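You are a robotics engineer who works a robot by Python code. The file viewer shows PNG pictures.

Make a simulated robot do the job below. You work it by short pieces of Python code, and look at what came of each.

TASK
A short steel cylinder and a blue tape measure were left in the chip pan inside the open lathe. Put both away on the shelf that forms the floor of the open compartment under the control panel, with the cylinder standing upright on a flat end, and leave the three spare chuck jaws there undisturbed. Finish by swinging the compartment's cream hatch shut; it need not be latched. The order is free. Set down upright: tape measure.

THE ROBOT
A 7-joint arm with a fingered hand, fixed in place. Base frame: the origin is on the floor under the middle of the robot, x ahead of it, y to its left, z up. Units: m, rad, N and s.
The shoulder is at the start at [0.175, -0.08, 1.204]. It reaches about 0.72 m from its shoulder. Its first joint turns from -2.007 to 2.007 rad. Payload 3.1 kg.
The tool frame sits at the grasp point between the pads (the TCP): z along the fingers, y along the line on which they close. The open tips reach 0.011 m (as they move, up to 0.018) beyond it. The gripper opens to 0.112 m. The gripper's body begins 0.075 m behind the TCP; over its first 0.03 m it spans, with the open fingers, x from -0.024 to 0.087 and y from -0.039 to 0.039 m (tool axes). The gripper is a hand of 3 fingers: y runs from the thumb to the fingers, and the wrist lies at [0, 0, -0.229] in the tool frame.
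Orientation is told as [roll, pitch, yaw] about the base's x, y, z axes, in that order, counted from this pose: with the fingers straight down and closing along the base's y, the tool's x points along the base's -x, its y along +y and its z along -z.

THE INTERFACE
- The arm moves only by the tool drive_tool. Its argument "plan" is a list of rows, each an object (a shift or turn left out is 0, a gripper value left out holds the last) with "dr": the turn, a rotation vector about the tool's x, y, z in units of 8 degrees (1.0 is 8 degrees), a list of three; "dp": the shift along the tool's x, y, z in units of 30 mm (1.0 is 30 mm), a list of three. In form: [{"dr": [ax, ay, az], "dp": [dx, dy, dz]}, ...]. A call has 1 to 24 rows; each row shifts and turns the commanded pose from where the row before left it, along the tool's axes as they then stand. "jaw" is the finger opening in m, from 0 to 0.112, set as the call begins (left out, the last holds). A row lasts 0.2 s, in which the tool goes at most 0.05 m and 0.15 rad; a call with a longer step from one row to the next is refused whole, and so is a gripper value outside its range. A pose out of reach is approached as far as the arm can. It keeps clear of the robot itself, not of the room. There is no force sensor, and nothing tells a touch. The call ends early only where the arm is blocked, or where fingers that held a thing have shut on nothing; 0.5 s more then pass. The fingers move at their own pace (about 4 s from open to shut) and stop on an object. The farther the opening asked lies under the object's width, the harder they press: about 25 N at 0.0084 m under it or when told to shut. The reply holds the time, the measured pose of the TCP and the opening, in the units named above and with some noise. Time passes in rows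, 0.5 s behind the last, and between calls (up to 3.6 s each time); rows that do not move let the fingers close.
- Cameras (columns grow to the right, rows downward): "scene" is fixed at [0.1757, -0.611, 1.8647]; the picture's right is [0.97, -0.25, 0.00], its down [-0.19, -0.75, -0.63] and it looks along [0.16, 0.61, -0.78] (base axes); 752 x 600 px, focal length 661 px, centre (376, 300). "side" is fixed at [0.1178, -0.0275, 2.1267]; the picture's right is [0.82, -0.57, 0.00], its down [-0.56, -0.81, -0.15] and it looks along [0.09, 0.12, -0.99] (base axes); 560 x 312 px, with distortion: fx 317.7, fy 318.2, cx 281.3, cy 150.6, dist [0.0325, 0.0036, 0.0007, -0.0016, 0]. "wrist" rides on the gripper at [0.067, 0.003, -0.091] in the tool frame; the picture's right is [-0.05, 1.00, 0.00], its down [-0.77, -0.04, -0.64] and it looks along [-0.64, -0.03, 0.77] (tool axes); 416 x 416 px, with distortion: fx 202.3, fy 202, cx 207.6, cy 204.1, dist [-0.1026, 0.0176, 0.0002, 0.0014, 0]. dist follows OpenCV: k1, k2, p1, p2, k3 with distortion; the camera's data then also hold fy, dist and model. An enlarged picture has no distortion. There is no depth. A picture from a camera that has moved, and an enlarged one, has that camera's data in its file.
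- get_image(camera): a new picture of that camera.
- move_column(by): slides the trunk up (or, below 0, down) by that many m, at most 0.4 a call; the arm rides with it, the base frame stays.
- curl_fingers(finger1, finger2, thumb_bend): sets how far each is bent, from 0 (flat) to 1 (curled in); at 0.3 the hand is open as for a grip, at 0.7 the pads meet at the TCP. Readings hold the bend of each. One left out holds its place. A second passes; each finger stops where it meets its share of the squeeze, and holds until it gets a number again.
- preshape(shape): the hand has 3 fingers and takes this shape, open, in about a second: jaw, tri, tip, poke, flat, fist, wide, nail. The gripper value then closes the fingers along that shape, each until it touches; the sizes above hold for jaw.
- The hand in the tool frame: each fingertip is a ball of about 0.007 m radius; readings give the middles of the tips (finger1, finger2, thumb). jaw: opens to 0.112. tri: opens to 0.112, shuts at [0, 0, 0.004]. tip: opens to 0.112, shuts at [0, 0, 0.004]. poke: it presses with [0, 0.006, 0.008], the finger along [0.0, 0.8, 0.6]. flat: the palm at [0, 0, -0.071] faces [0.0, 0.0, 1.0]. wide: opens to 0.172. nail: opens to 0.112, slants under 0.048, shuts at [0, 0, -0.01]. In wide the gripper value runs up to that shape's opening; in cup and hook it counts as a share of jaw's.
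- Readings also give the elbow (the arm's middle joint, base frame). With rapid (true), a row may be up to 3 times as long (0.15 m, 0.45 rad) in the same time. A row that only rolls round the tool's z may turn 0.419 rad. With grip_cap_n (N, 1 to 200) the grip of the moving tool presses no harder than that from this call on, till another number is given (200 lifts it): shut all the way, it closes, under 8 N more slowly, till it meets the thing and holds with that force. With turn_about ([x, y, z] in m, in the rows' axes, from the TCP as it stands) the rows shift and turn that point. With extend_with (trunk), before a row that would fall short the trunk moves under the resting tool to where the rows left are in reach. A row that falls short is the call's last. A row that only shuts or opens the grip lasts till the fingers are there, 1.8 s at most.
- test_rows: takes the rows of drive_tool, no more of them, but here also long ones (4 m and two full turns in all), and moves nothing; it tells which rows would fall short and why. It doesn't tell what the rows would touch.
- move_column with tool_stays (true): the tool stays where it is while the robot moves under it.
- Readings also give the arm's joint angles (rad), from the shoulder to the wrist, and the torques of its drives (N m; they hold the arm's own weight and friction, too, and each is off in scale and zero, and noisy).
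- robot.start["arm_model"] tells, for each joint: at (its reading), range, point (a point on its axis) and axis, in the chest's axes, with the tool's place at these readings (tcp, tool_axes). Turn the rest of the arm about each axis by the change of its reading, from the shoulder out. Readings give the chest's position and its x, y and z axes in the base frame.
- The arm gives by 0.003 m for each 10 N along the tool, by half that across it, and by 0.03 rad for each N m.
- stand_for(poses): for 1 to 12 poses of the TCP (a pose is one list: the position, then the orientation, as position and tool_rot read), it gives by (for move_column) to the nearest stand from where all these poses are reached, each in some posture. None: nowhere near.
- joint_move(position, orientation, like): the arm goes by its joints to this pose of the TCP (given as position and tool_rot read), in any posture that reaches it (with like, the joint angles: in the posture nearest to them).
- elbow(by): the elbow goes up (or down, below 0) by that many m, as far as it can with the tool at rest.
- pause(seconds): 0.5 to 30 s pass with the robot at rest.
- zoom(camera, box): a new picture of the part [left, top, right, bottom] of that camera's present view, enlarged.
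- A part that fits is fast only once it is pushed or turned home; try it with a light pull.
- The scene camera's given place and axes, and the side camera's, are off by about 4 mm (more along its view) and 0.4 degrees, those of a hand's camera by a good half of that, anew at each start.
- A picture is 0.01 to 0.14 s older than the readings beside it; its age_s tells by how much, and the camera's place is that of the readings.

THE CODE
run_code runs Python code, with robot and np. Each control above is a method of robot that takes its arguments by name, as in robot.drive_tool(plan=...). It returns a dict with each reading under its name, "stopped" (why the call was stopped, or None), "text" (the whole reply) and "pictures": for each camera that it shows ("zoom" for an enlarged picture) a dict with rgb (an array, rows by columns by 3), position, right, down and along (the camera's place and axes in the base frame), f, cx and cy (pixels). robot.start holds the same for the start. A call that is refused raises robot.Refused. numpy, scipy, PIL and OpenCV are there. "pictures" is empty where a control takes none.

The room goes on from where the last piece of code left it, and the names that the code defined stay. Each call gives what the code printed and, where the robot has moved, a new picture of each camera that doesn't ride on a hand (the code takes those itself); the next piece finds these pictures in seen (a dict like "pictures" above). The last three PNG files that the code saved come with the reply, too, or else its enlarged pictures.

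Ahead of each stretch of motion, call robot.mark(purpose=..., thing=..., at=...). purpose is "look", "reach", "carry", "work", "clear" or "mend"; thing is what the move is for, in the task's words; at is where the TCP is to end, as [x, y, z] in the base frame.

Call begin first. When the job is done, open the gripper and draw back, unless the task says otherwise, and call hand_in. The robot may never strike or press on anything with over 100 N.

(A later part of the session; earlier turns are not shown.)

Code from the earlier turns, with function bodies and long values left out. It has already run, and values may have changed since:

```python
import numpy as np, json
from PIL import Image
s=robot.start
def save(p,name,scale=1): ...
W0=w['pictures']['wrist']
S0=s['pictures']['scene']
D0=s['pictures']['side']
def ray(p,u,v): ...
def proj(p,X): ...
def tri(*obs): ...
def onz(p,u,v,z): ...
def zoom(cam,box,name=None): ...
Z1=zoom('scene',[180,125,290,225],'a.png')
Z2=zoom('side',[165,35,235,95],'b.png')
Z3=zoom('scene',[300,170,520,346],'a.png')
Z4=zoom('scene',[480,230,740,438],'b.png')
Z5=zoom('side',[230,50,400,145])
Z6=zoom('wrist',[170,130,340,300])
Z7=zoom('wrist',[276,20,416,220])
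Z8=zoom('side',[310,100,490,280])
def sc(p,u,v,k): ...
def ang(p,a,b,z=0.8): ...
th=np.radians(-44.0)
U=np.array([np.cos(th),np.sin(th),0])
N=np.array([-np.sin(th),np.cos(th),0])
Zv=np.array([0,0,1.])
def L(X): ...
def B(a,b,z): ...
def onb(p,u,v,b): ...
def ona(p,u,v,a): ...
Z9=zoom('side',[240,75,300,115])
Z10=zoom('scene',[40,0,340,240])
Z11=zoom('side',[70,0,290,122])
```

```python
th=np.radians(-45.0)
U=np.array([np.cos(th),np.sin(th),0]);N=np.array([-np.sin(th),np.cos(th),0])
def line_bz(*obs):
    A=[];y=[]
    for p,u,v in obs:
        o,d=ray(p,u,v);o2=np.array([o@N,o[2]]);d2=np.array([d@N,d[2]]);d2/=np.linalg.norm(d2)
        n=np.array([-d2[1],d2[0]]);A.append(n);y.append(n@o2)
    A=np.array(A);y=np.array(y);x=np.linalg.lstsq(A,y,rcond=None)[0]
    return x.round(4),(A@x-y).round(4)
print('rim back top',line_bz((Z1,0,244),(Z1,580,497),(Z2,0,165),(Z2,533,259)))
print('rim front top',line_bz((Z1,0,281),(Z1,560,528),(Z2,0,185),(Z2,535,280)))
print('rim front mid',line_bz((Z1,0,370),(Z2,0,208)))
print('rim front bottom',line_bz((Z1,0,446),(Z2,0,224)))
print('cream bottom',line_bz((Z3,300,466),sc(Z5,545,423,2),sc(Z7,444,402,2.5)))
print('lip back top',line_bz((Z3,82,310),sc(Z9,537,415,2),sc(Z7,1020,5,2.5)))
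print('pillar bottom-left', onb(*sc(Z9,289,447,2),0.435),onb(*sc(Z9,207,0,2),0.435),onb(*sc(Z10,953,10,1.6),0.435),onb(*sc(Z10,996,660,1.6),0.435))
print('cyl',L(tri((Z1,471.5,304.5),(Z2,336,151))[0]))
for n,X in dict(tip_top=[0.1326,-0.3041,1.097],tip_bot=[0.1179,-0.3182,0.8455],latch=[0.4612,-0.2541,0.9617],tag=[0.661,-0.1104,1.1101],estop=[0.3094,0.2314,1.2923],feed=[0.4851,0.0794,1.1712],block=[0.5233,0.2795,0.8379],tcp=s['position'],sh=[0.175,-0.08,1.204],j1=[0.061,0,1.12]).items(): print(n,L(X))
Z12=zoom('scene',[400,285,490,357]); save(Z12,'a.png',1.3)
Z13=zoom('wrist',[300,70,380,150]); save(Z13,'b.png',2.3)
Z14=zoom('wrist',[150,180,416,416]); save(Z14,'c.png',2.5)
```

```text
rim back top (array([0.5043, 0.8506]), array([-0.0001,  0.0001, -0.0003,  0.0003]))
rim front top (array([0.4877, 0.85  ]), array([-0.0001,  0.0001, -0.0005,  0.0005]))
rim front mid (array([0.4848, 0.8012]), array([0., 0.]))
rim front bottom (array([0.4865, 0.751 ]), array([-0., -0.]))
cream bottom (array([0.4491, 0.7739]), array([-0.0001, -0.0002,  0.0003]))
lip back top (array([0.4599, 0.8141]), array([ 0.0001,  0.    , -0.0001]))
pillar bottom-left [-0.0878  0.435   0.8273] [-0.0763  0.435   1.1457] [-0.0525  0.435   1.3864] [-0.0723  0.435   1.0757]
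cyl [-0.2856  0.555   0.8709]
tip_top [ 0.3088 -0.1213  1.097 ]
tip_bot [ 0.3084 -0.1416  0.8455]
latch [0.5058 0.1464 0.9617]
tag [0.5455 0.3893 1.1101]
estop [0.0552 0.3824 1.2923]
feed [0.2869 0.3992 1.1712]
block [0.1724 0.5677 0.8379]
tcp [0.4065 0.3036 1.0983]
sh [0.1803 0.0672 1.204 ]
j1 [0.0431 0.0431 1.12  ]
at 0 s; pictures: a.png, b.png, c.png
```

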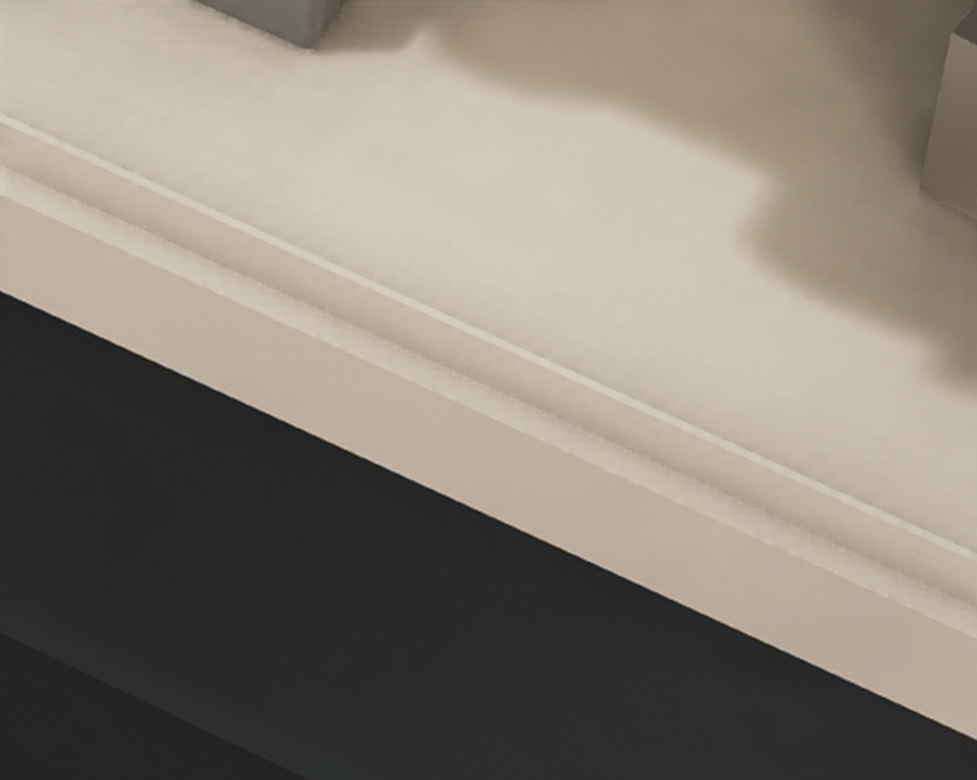

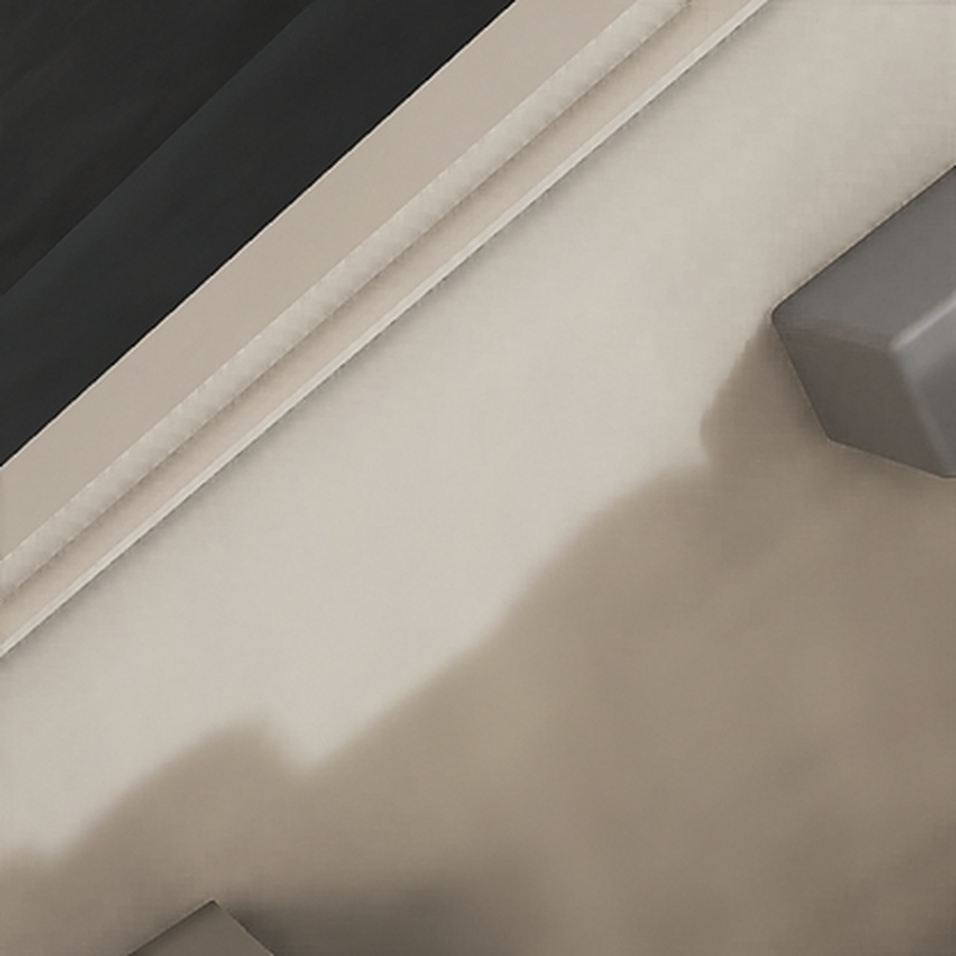

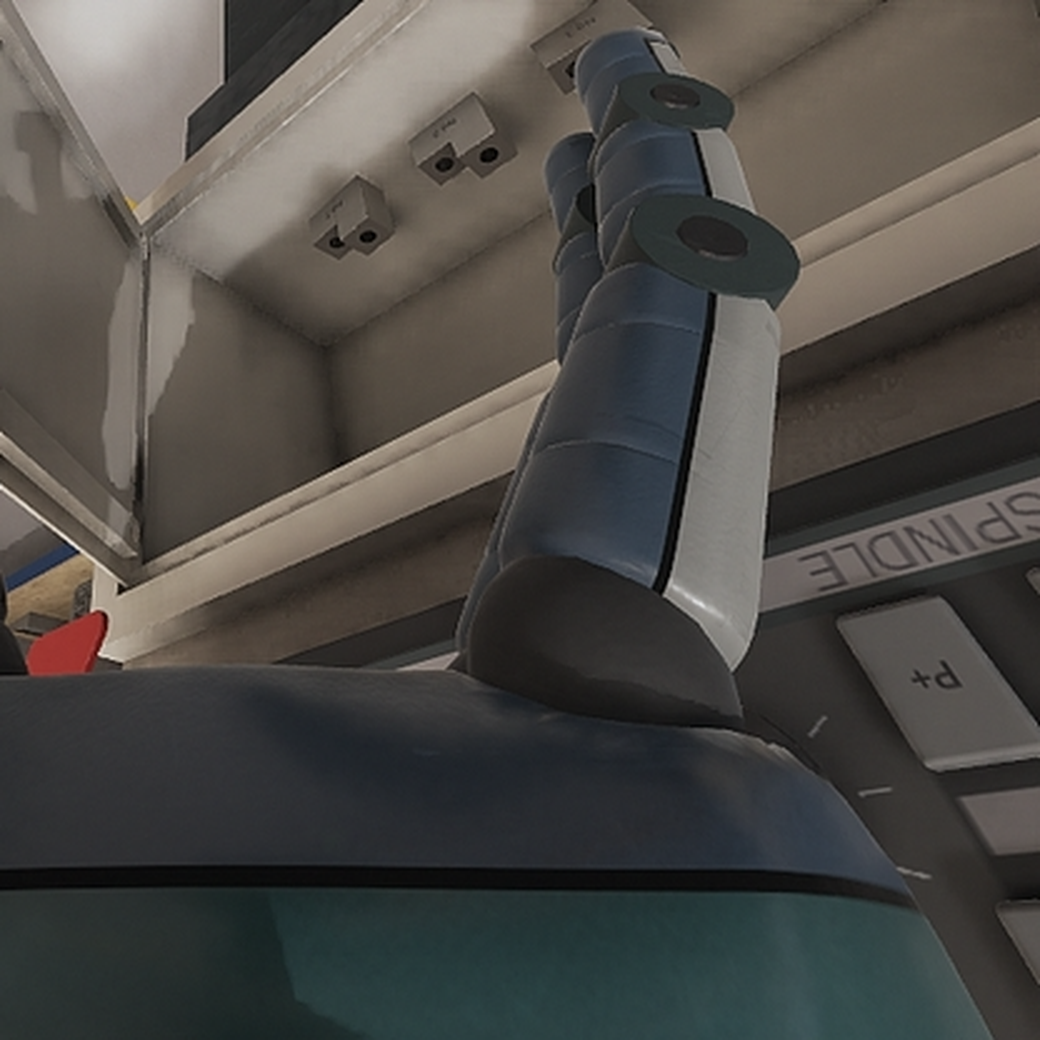

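```python
from PIL import ImageDraw
def overlay(p,polys,name,k=2):
    im=Image.fromarray(p['rgb'].astype(np.uint8)).resize((int(p['rgb'].shape[1]*k),int(p['rgb'].shape[0]*k)),Image.LANCZOS);d=ImageDraw.Draw(im)
    for P in polys:
        q=(proj(p,np.array(P,float))+.5)*k-.5
        if len(q)==1: d.ellipse([q[0,0]-3,q[0,1]-3,q[0,0]+3,q[0,1]+3],outline='red')
        else: d.line([tuple(x) for x in q],fill='red',width=1)
    im.save(name)
def circ(c,r,n=48): return [np.array(c)+r*np.array([np.cos(t),np.sin(t),0]) for t in np.linspace(0,2*np.pi,n)]
c1=onz(Z1,471.5,304.5,0.871);c2=onz(Z2,336,151,0.871)
print(L(c1),L(c2))
overlay(Z1,[circ(c1-[0,0,.002],.025),circ(c1-[0,0,.069],.025)],'a.png')
overlay(Z2,[circ(c2-[0,0,.002],.025),circ(c2-[0,0,.069],.025)],'b.png',2.6)
for z in(0.80,0.805):
    print([L(onz(*o,z)) for o in[(Z1,190,290),(Z1,319,343),(Z1,366,303),(Z2,176,151),(Z2,251,162)]])
Z15=zoom('scene',[435,235,555,355]); save(Z15,'c.png',1.5)
```

```text
[-0.2871  0.5527  0.871 ] [-0.2839  0.5571  0.871 ]
[array([-0.4519,  0.5625,  0.8   ]), array([-0.3858,  0.5638,  0.8   ]), array([-0.3849,  0.593 ,  0.8   ]), array([-0.4385,  0.5608,  0.8   ]), array([-0.3741,  0.5626,  0.8   ])]
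[array([-0.4472,  0.5585,  0.805 ]), array([-0.3814,  0.5597,  0.805 ]), array([-0.3805,  0.5887,  0.805 ]), array([-0.4365,  0.559 ,  0.805 ]), array([-0.3724,  0.5607,  0.805 ])]
at 0 s; pictures: a.png, b.png, c.png
```

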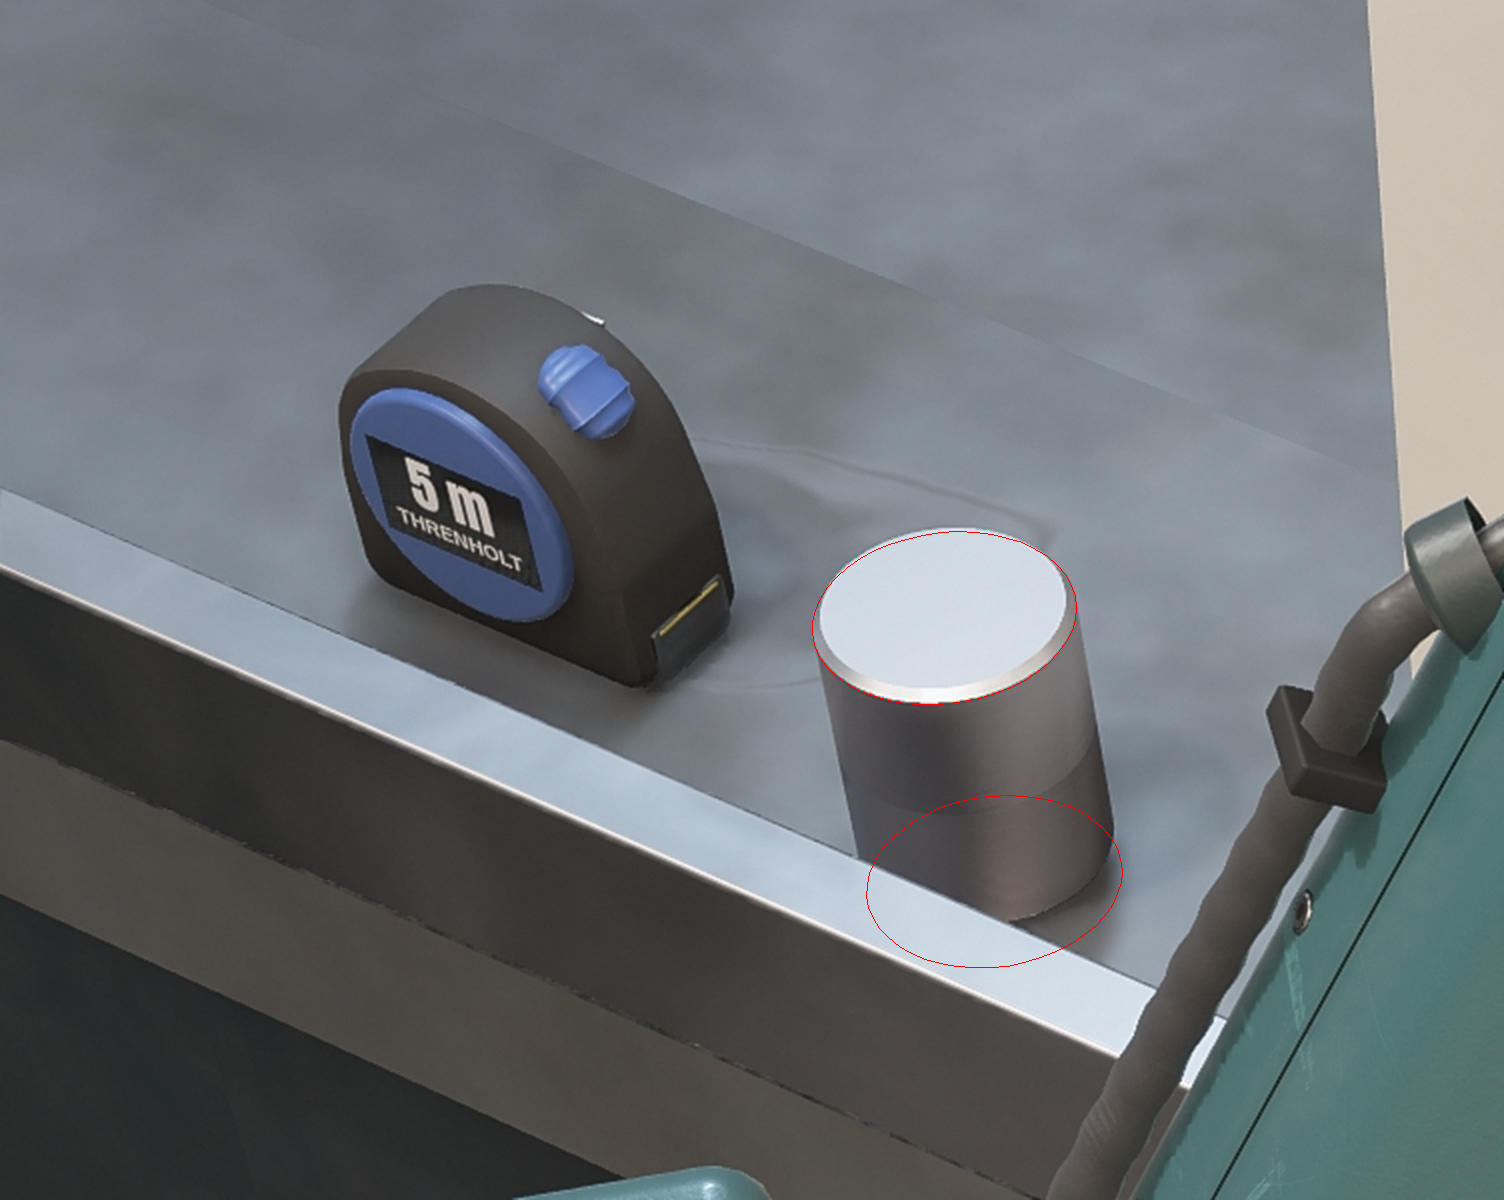

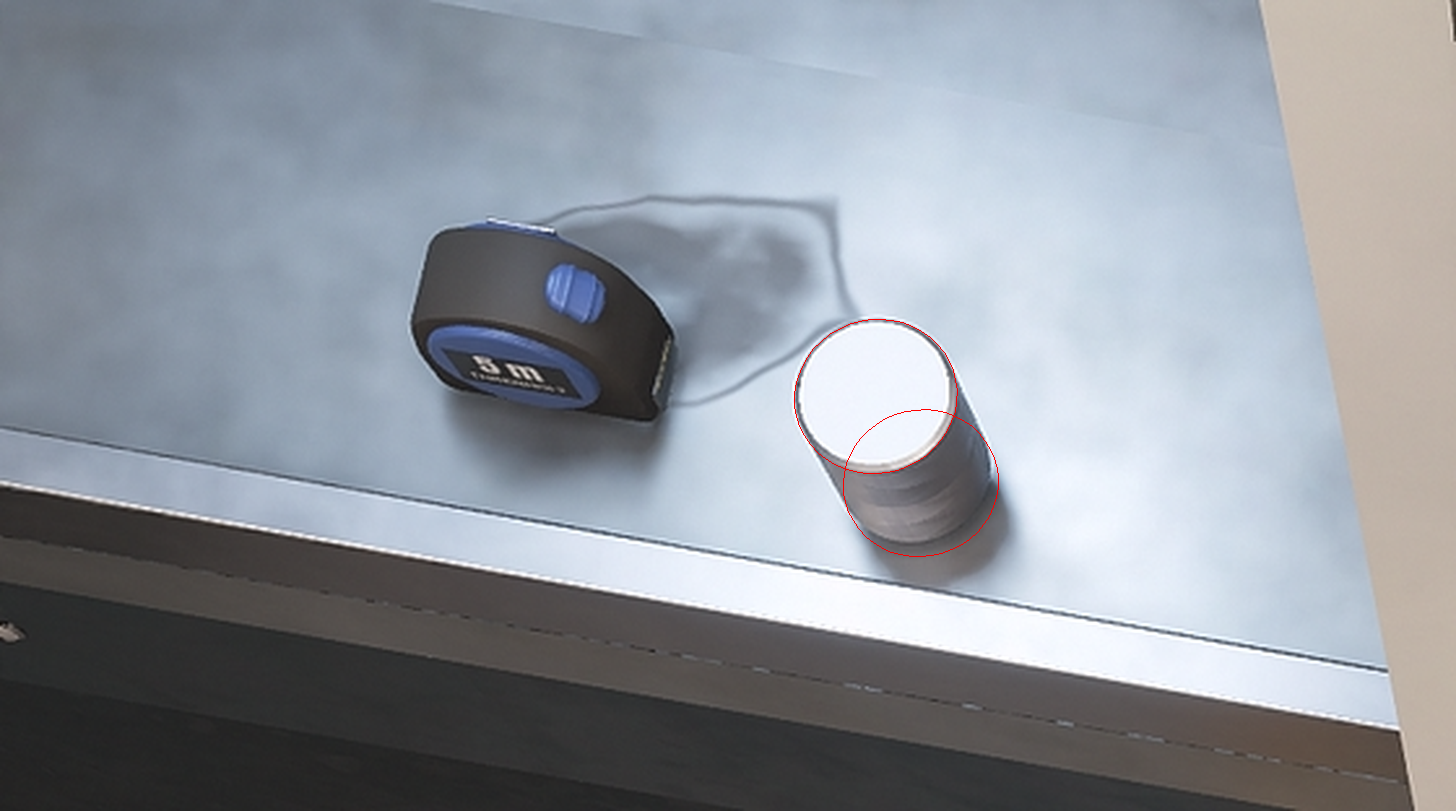

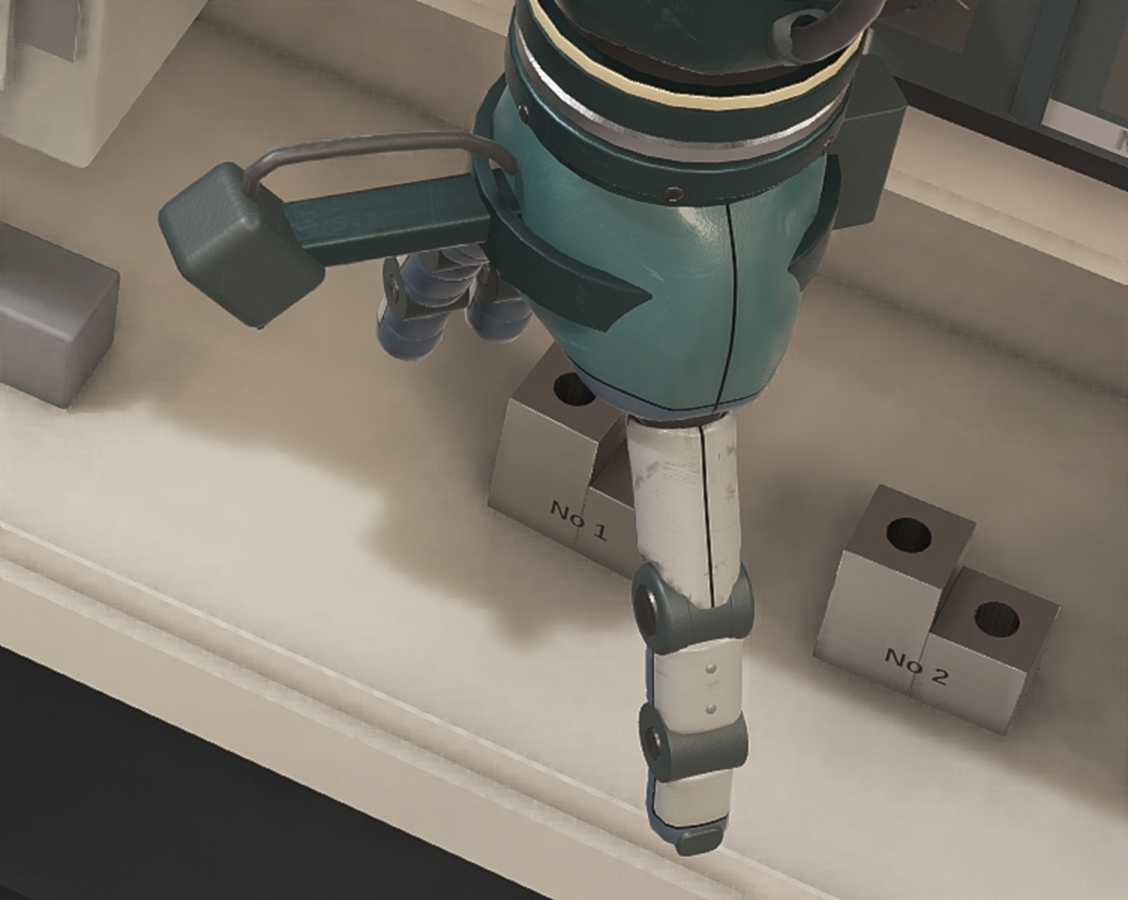

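```python
from scipy.spatial.transform import Rotation as Rot, Slerp
R0=np.diag([-1.,1,-1])
def rpy2R(r): return Rot.from_euler('xyz',r).as_matrix()@R0
def R2rpy(R): return Rot.from_matrix(R@R0.T).as_euler('xyz')
def pose(r): return np.array(r['position']),rpy2R(r['tool_rot'])
p0,Rs=pose(s)
def tool_onx(p,r,u,v,x):
    P,R=pose(r);o,d=ray(p,u,v);o=R.T@(o-P);d=R.T@d;return (o+d*(x-o[0])/d[0]).round(4)
for u,v,x in[(693,435,.02),(673,353,.019),(175,478,.011),(180,403,.01),(645,335,.01),(200,380,0)]: print(tool_onx(W0,s,u/2,v/2,x))
am=s['arm_model'];Q0=np.array(am['at']);PT=np.array(am['point']);AX=np.array(am['axis']);AX/=np.linalg.norm(AX,axis=1)[:,None];RG=np.array(am['range'])
CH0=np.array(s['chest position']);CR=np.array(s['chest axes']).T
T0=np.array(am['tcp']);TA=np.array(am['tool_axes']).T
def fk(q,cz=CH0[2]):
    R=CR.copy();t=np.array([CH0[0],CH0[1],cz]);pts=[];axs=[]
    for i in range(7):
        pts.append(R@PT[i]+t);axs.append(R@AX[i])
        Ri=Rot.from_rotvec(AX[i]*(q[i]-Q0[i])).as_matrix()
        t=t+R@(PT[i]-Ri@PT[i]);R=R@Ri
    return R@T0+t,R@TA,np.array(pts),np.array(axs)
print(fk(Q0)[0],fk(Q0)[2],R2rpy(fk(Q0)[1]))
# tape front face outline, floor z=.811
bf=L(onz(Z1,300,336,0.811))[1];print('front b',bf)
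for u,v in[(638,686),(622,592),(600,505),(560,445),(500,395),(440,373),(380,369),(348,385),(338,420),(350,490),(368,560),(392,588)]:
    print((u,v),onb(*sc(Z1,u,v,2),bf))
print('lintel',line_bz((Z4,400,186),sc(Z14,400,447,2.5)), onb(Z4,400,186,.46),onb(*sc(Z14,400,447,2.5),.46))
print('panel bottom',line_bz((Z4,400,143),sc(Z5,760,330,2),sc(Z14,900,455,2.5)))
print('block',onb(Z3,449,297,.55),onb(*sc(Z7,917,491,2.5),.55))
for n,obs in dict(j1=[(Z4,15,208),sc(Z6,896,108,2.5)],j2=[(Z4,141,265),sc(Z6,656,280,2.5)],j3=[(Z4,273,325),sc(Z6,457,424,2.5),(Z4,352,353)],duct=[(Z3,442,407),sc(Z7,697,425,2.5),sc(Z5,611,328,2),sc(Z13,830,438,2.3)],backcorner=[sc(Z6,402,714,2.5)]).items():
    print(' ',n,[L(onz(*o,.808)) for o in obs])
print('hinge',[onb(Z4,u,v,.446) for u,v in[(573,315),(555,350),(497,443),(480,472),(609,257),(454,520)]])
```

```text
[ 0.02    0.0515 -0.0409]
[ 0.019   0.0622 -0.013 ]
[ 0.011  -0.046  -0.0389]
[ 0.01   -0.0576 -0.0129]
[0.01   0.0689 0.0107]
[ 0.     -0.0668  0.0116]
[ 0.50044048 -0.07163856  1.09817496] [[ 6.09504200e-02  9.33800000e-05  1.12461264e+00]
 [ 1.75502810e-01 -8.04368300e-02  1.20456522e+00]
 [ 1.75532810e-01 -8.04308300e-02  1.22456522e+00]
 [ 2.95340120e-01 -7.72213200e-02  1.43008504e+00]
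 [ 3.73917830e-01 -7.50941700e-02  1.41566651e+00]
 [ 5.00383570e-01 -7.16701100e-02  1.32687559e+00]
 [ 5.00378570e-01 -7.16910700e-02  1.25687544e+00]] [-4.94500155e-05 -4.99863654e-04  9.00173366e-04]
front b 0.5543
(638, 686) [-0.3756  0.5543  0.8117]
(622, 592) [-0.374   0.5543  0.8366]
(600, 505) [-0.3746  0.5543  0.8582]
(560, 445) [-0.3818  0.5543  0.87  ]
(500, 395) [-0.3951  0.5543  0.8767]
(440, 373) [-0.4103  0.5543  0.8759]
(380, 369) [-0.4268  0.5543  0.8701]
(348, 385) [-0.4371  0.5543  0.8619]
(338, 420) [-0.4426  0.5543  0.851 ]
(350, 490) [-0.4444  0.5543  0.8325]
(368, 560) [-0.4444  0.5543  0.8145]
(392, 588) [-0.4395  0.5543  0.8094]
lintel (array([0.4633, 1.0542]), array([-0., -0.])) [0.5463 0.46   1.0576] [0.4797 0.46   1.0563]
panel bottom (array([0.4151, 1.1296]), array([-0.0029,  0.0016,  0.0016]))
block [0.1801 0.55   0.8585] [0.1829 0.55   0.8581]
  j1 [array([0.314 , 0.5377, 0.808 ]), array([0.3198, 0.5358, 0.808 ])]
  j2 [array([0.4107, 0.536 , 0.808 ]), array([0.4142, 0.5327, 0.808 ])]
  j3 [array([0.5073, 0.5341, 0.808 ]), array([0.5102, 0.5302, 0.808 ]), array([0.5608, 0.5392, 0.808 ])]
  duct [array([0.2   , 0.5098, 0.808 ]), array([0.2053, 0.5085, 0.808 ]), array([0.202 , 0.5102, 0.808 ]), array([0.206 , 0.5359, 0.808 ])]
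  backcorner [array([0.6551, 0.6563, 0.808 ])]
hinge [array([0.654 , 0.446 , 1.0299]), array([0.6555, 0.446 , 0.9979]), array([0.655 , 0.446 , 0.9011]), array([0.6553, 0.446 , 0.8684]), array([0.6543, 0.446 , 1.0815]), array([0.657, 0.446, 0.812])]
at 0 s; pictures: none, as the robot has not moved
```

```python
cfl=tri(sc(S0,470,447,2),sc(D0,630,348,2.5));cbr=tri(sc(S0,218,778,2),sc(D0,625,617,2.5));print(cfl,cbr)
zt=cfl[0][2];cfr=onz(*sc(S0,527,728,2),zt);print(cfr)
def ony(p,u,v,y):
    o,d=ray(p,u,v);return (o+d*(y-o[1])/d[1]).round(4)
print(ony(*sc(S0,533,785,2),cfr[1]),ony(*sc(S0,248,842,2),cfr[1]))
H=B(.655,.443,0);print('hinge',H)
for z in(1.07,1.08,1.09): print(z,L(onz(*sc(S0,549,1045,2),z)),L(onz(*sc(Z8,515,890,3),z)))
for z in(.80,.81,.82): print(z,L(onz(*sc(S0,573,1196,2),z)),L(onz(*sc(Z8,452,843,3),z)))
print('recess left', onb(*sc(Z9,496,449,2),.448),onb(*sc(Z9,459,40,2),.448),'pillar',onb(*sc(Z9,289,447,2),.448))
Z16=zoom('wrist',[0,0,210,330]); save(Z16,'a.png',2.5)
Z17=zoom('scene',[260,380,560,600]); save(Z17,'b.png',1.6)
Z18=zoom('side',[310,240,360,280]); save(Z18,'c.png',2)
```

```text
(array([0.1466, 0.1847, 1.1186]), [0.0021, 0.0021]) (array([-0.0448, -0.0895,  1.1272]), [0.0039, 0.0039])
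[ 0.1504 -0.0947  1.1186]
[ 0.1451 -0.0947  1.0469] [-0.0516 -0.0947  1.0522]
hinge [ 0.77640325 -0.14990664  0.        ]
1.07 [ 0.2987 -0.1165  1.07  ] [ 0.3156 -0.1244  1.07  ]
1.08 [ 0.3019 -0.1189  1.08  ] [ 0.3135 -0.1226  1.08  ]
1.09 [ 0.3052 -0.1213  1.09  ] [ 0.3116 -0.1208  1.09  ]
0.8 [ 0.2957 -0.1362  0.8   ] [ 0.3171 -0.147   0.8   ]
0.81 [ 0.2982 -0.1378  0.81  ] [ 0.3156 -0.1455  0.81  ]
0.82 [ 0.3007 -0.1394  0.82  ] [ 0.3139 -0.1439  0.82  ]
recess left [-0.0339  0.448   0.8153] [-0.0274  0.448   1.1135] pillar [-0.0945  0.448   0.7818]
at 0 s; pictures: a.png, b.png, c.png
```

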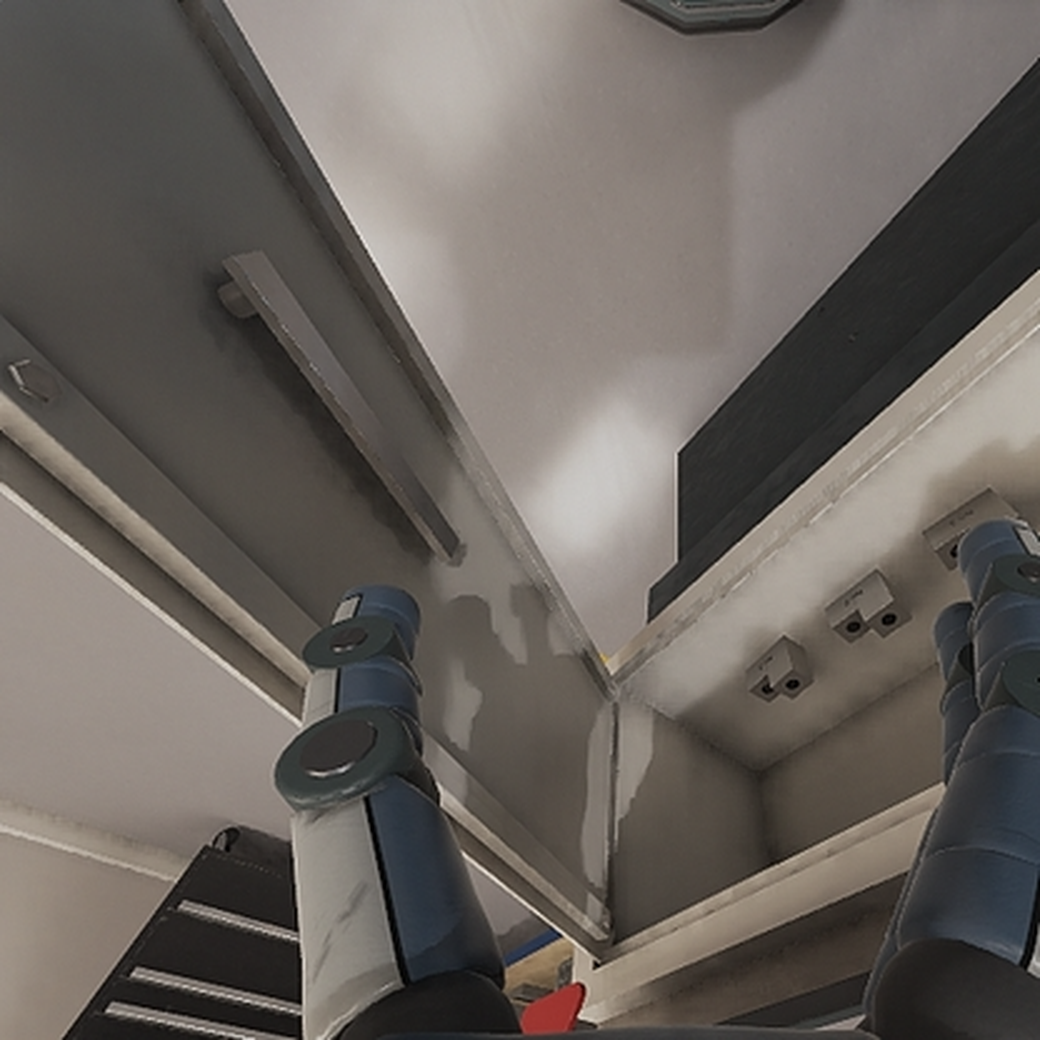

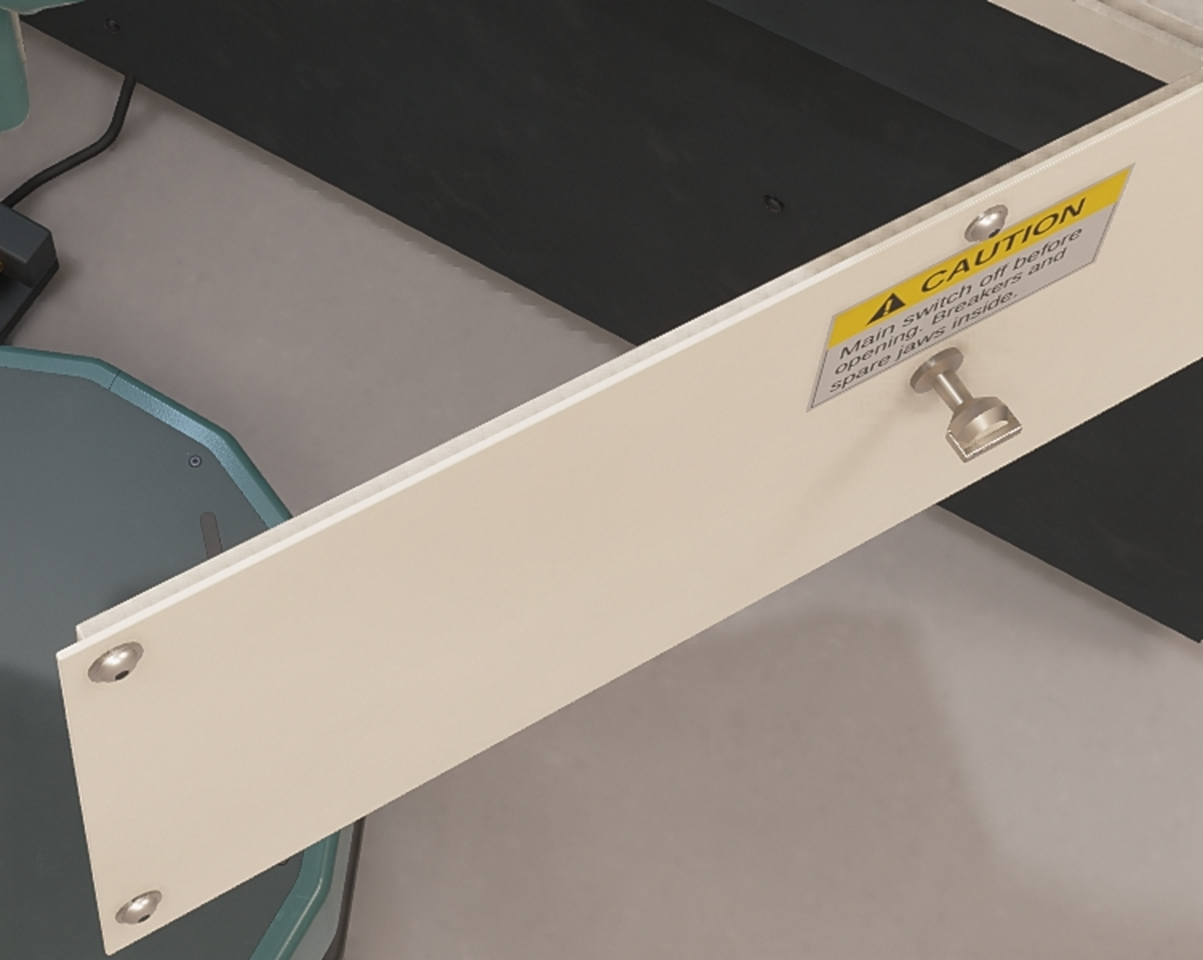

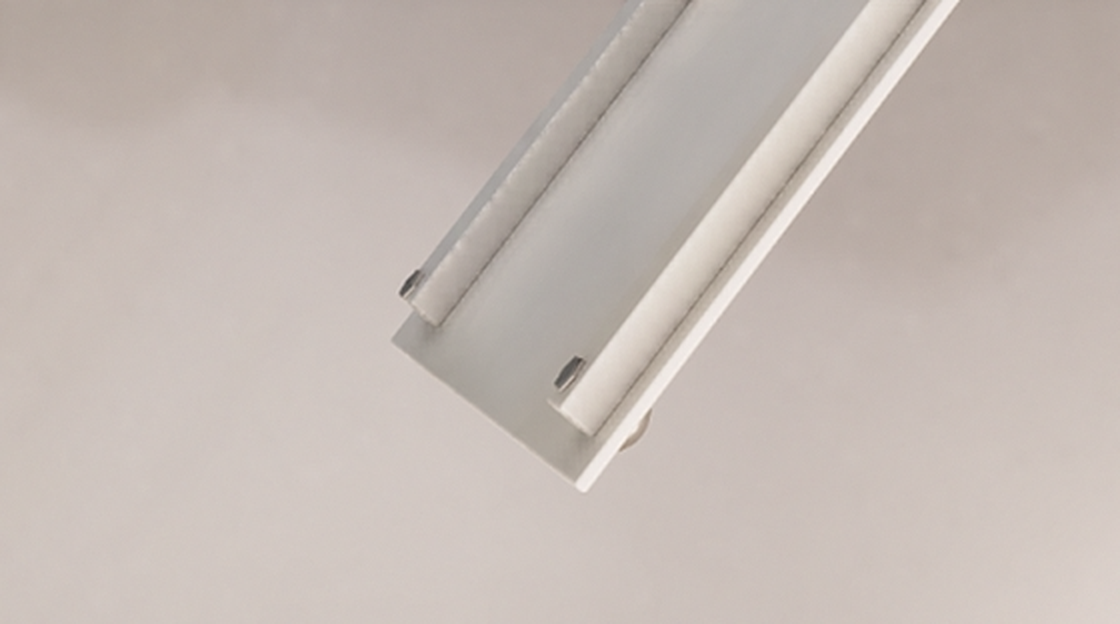

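```python
from scipy.interpolate import CubicSpline, PchipInterpolator
def ori(psi,t):
    psi=np.radians(psi);t=np.radians(t)
    h=np.cos(psi)*N-np.sin(psi)*U
    z=np.sin(t)*h-np.cos(t)*Zv;x=np.cos(t)*h+np.sin(t)*Zv
    return np.stack([x,np.cross(z,x),z],1)
def PW(w): return B(*w[:3]),ori(w[3],w[4])
def rows_from(start,poses):
    p,R=start;out=[]
    for P,Q in poses:
        out.append({'dp':(R.T@(P-p)/.03).tolist(),'dr':(Rot.from_matrix(R.T@Q).as_rotvec()/np.radians(8)).tolist()});p,R=P,Q
    return out
def path(wps,n,ease=.25,rw=.33):
    W=np.array(wps,float)
    def dist(a,b):
        (p,R),(P,Q)=PW(a),PW(b);return max(np.linalg.norm(P-p),rw*Rot.from_matrix(R.T@Q).magnitude())
    sN=np.r_[0,np.cumsum([dist(a,b) for a,b in zip(W,W[1:])])]
    f=PchipInterpolator(sN,W);ss=np.linspace(0,sN[-1],300);D=f(ss)
    arc=np.r_[0,np.cumsum([dist(a,b) for a,b in zip(D,D[1:])])]
    t=np.linspace(0,1,1001);v=np.minimum(1,np.minimum(t,1-t)/ease+.08);c=np.cumsum(v);c=(c-c[0])/(c[-1]-c[0])
    return f(np.interp(np.interp(np.arange(1,n+1)/n,t,c)*arc[-1],arc,ss))
def stat(rows): return round(max(np.linalg.norm(r['dp']) for r in rows)*.03,4),round(max(np.linalg.norm(r['dr']) for r in rows)*np.radians(8),4)
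def ik(P,Q,q,cz,fix1=False,it=60):
    q=np.array(q,float)
    for _ in range(it):
        p,R,pts,ax=fk(q,cz);e=np.r_[P-p,Rot.from_matrix(Q@R.T).as_rotvec()*.3]
        if np.linalg.norm(e)<2e-4: break
        J=np.r_[np.cross(ax,p-pts).T,ax.T*.3]
        if fix1: J[:,0]=0
        dq=J.T@np.linalg.solve(J@J.T+1e-4*np.eye(6),e);dq*=min(1,.3/np.abs(dq).max());q=np.clip(q+dq,RG[:,0],RG[:,1])
    return q,np.linalg.norm(e)
DZ=-.17
st=L(p0)
reach1=[[st[0],st[1],st[2]+DZ,135,0],[.15,.345,.94,85,15],[-.10,.37,.95,45,33],[-.235,.44,.95,22,46],[-.274,.515,.925,15,50]]
rest=[[-.285,.558,.852,15,50],[-.285,.558,.93,15,50],[-.22,.42,.94,25,50],[-.1,.385,.94,35,50],[.05,.39,.92,30,50],[.2,.41,.9,10,50],[.25,.47,.885,0,50],[.25,.57,.85,0,50],
 [.25,.47,.9,0,50],[.15,.385,.92,10,45],[-.1,.37,.95,25,45],[-.3,.44,.95,10,45],[-.407,.53,.92,0,45],[-.407,.571,.838,0,45]]
q=Q0.copy()
for wv in list(path(reach1,12))+rest:
    q,e=ik(*PW(wv),q,CH0[2]+DZ);pts=fk(q,CH0[2]+DZ)[2]
    print(np.round(wv,2),q.round(2),round(e,4),'el',L(pts[3]).round(2),'wr',L(pts[5]).round(2))
poses=[(P-[0,0,DZ],Q) for P,Q in map(PW,reach1[1:]+rest)]
print(robot.test_rows(plan=rows_from((p0,Rs),poses))['text'])
```

```text
[  0.39   0.31   0.93 131.43   0.82] [ 0.59 -0.65  0.36  1.83  0.    0.96 -1.45] 0.0 el [0.26 0.16 1.26] wr [0.39 0.31 1.16]
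[  0.35   0.31   0.93 123.12   2.9 ] [ 0.54 -0.68  0.3   1.92  0.02  0.97 -1.23] 0.0 el [0.24 0.16 1.27] wr [0.36 0.32 1.16]
[  0.29   0.33   0.93 110.3    6.53] [ 0.45 -0.72  0.21  2.04  0.09  0.98 -0.91] 0.0001 el [0.22 0.16 1.28] wr [0.31 0.33 1.16]
[ 0.21  0.34  0.94 96.28 11.03] [ 0.34 -0.78  0.11  2.17  0.21  0.96 -0.59] 0.0002 el [0.19 0.16 1.28] wr [0.26 0.34 1.16]
[ 0.14  0.35  0.94 82.41 15.96] [ 0.23 -0.85  0.    2.31  0.37  0.87 -0.27] 0.0 el [0.17 0.15 1.29] wr [0.2  0.34 1.16]
[5.000e-02 3.500e-01 9.400e-01 6.886e+01 2.154e+01] [ 0.07 -0.95 -0.13  2.47  0.54  0.69  0.07] 0.0 el [0.15 0.14 1.29] wr [0.13 0.32 1.16]
[-3.000e-02  3.600e-01  9.500e-01  5.576e+01  2.764e+01] [-0.08 -1.18 -0.19  2.57  0.61  0.4   0.56] 0.0003 el [0.14 0.14 1.29] wr [0.06 0.3  1.15]
[-0.11  0.37  0.95 42.61 34.24] [-0.45 -1.18 -0.22  2.57 -0.47  0.12  2.13] 0.05 el [0.1  0.16 1.29] wr [-0.04  0.29  1.16]
[-0.19  0.41  0.95 29.8  41.46] [-1.95  1.02 -0.04  2.57 -1.19 -0.25  2.47] 0.0124 el [-0.09  0.12  1.29] wr [-0.11  0.28  1.12]
[-0.25  0.46  0.95 19.87 47.21] [-1.95  0.69  0.19  2.4   0.35 -0.29  1.32] 0.0002 el [-0.12  0.17  1.28] wr [-0.19  0.3   1.1 ]
[-0.27  0.5   0.93 16.12 49.36] [-1.95  0.65  0.4   2.2   0.55 -0.35  1.2 ] 0.0002 el [-0.15  0.2   1.26] wr [-0.22  0.33  1.08]
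[-0.27  0.52  0.92 15.   50.  ] [-1.95  0.63  0.48  2.11  0.6  -0.36  1.18] 0.0 el [-0.15  0.22  1.25] wr [-0.23  0.35  1.07]
[-0.28  0.56  0.85 15.   50.  ] [-1.85  0.54  0.82  1.89  0.46 -0.46  1.33] 0.0 el [-0.18  0.28  1.19] wr [-0.24  0.39  1.  ]
[-0.28  0.56  0.93 15.   50.  ] [-1.9   0.62  0.58  1.89  0.79 -0.26  0.95] 0.0002 el [-0.16  0.24  1.23] wr [-0.24  0.39  1.08]
[-0.22  0.42  0.94 25.   50.  ] [-1.95  0.88  0.11  2.57 -0.17 -0.48  1.66] 0.0473 el [-0.1   0.15  1.29] wr [-0.14  0.28  1.1 ]
[-0.1   0.38  0.94 35.   50.  ] [-1.95  1.77  0.1   2.57 -1.51 -0.78  2.09] 0.0585 el [-0.05  0.14  1.29] wr [0.02 0.26 1.1 ]
[ 0.05  0.39  0.92 30.   50.  ] [-1.63  1.95  0.34  2.43 -1.91 -0.95  2.04] 0.0001 el [0.04 0.19 1.27] wr [0.14 0.24 1.07]
[ 0.2   0.41  0.9  10.   50.  ] [-1.39  1.89  0.55  2.15 -1.82 -0.9   2.14] 0.0 el [0.11 0.2  1.24] wr [0.23 0.24 1.05]
[ 0.25  0.47  0.88  0.   50.  ] [-1.36  1.7   0.69  1.96 -1.6  -0.76  2.24] 0.0001 el [0.13 0.24 1.22] wr [0.25 0.29 1.03]
[ 0.25  0.57  0.85  0.   50.  ] [-1.29  1.38  0.92  1.65 -1.46 -0.63  2.34] 0.0 el [0.13 0.3  1.17] wr [0.25 0.39 1.  ]
[ 0.25  0.47  0.9   0.   50.  ] [-1.33  1.68  0.63  1.98 -1.64 -0.77  2.29] 0.0 el [0.12 0.23 1.23] wr [0.25 0.29 1.05]
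[ 0.15  0.38  0.92 10.   45.  ] [-1.47  1.94  0.31  2.36 -1.89 -0.83  2.23] 0.0 el [0.05 0.18 1.27] wr [0.18 0.23 1.08]
[-0.1   0.37  0.95 25.   45.  ] [-1.95  1.71 -0.16  2.57 -1.56 -0.56  2.42] 0.1153 el [-0.09  0.09  1.29] wr [0.   0.25 1.15]
[-0.3   0.44  0.95 10.   45.  ] [-1.95  0.38  0.28  2.21  1.5  -0.42  0.54] 0.0001 el [-0.15  0.17  1.27] wr [-0.27  0.28  1.11]
[-0.41  0.53  0.92  0.   45.  ] [-1.85  0.17  0.91  1.22  2.16 -0.73  0.  ] 0.0 el [-0.24  0.24  1.17] wr [-0.41  0.37  1.08]
[-0.41  0.57  0.84  0.   45.  ] [-1.78  0.13  1.24  0.92  2.12 -0.68  0.01] 0.0001 el [-0.25  0.27  1.1 ] wr [-0.41  0.41  1.  ]
would fall short: row 7, 8, 9, 10, 11, 12 (row 7: joint 2, 7 at its end (1 is at the shoulder); short by 0.04 m and 0.035 rad; another posture of the arm reaches the last pose; with extend_with the robot looks for a place from which the rows are in reach)
fingertips at the last pose, as now bent (base frame): [[0.167, 0.657, 1.01], [0.157, 0.647, 0.995], [0.074, 0.74, 1.003]]
at 0 s; pictures: scene, side
```

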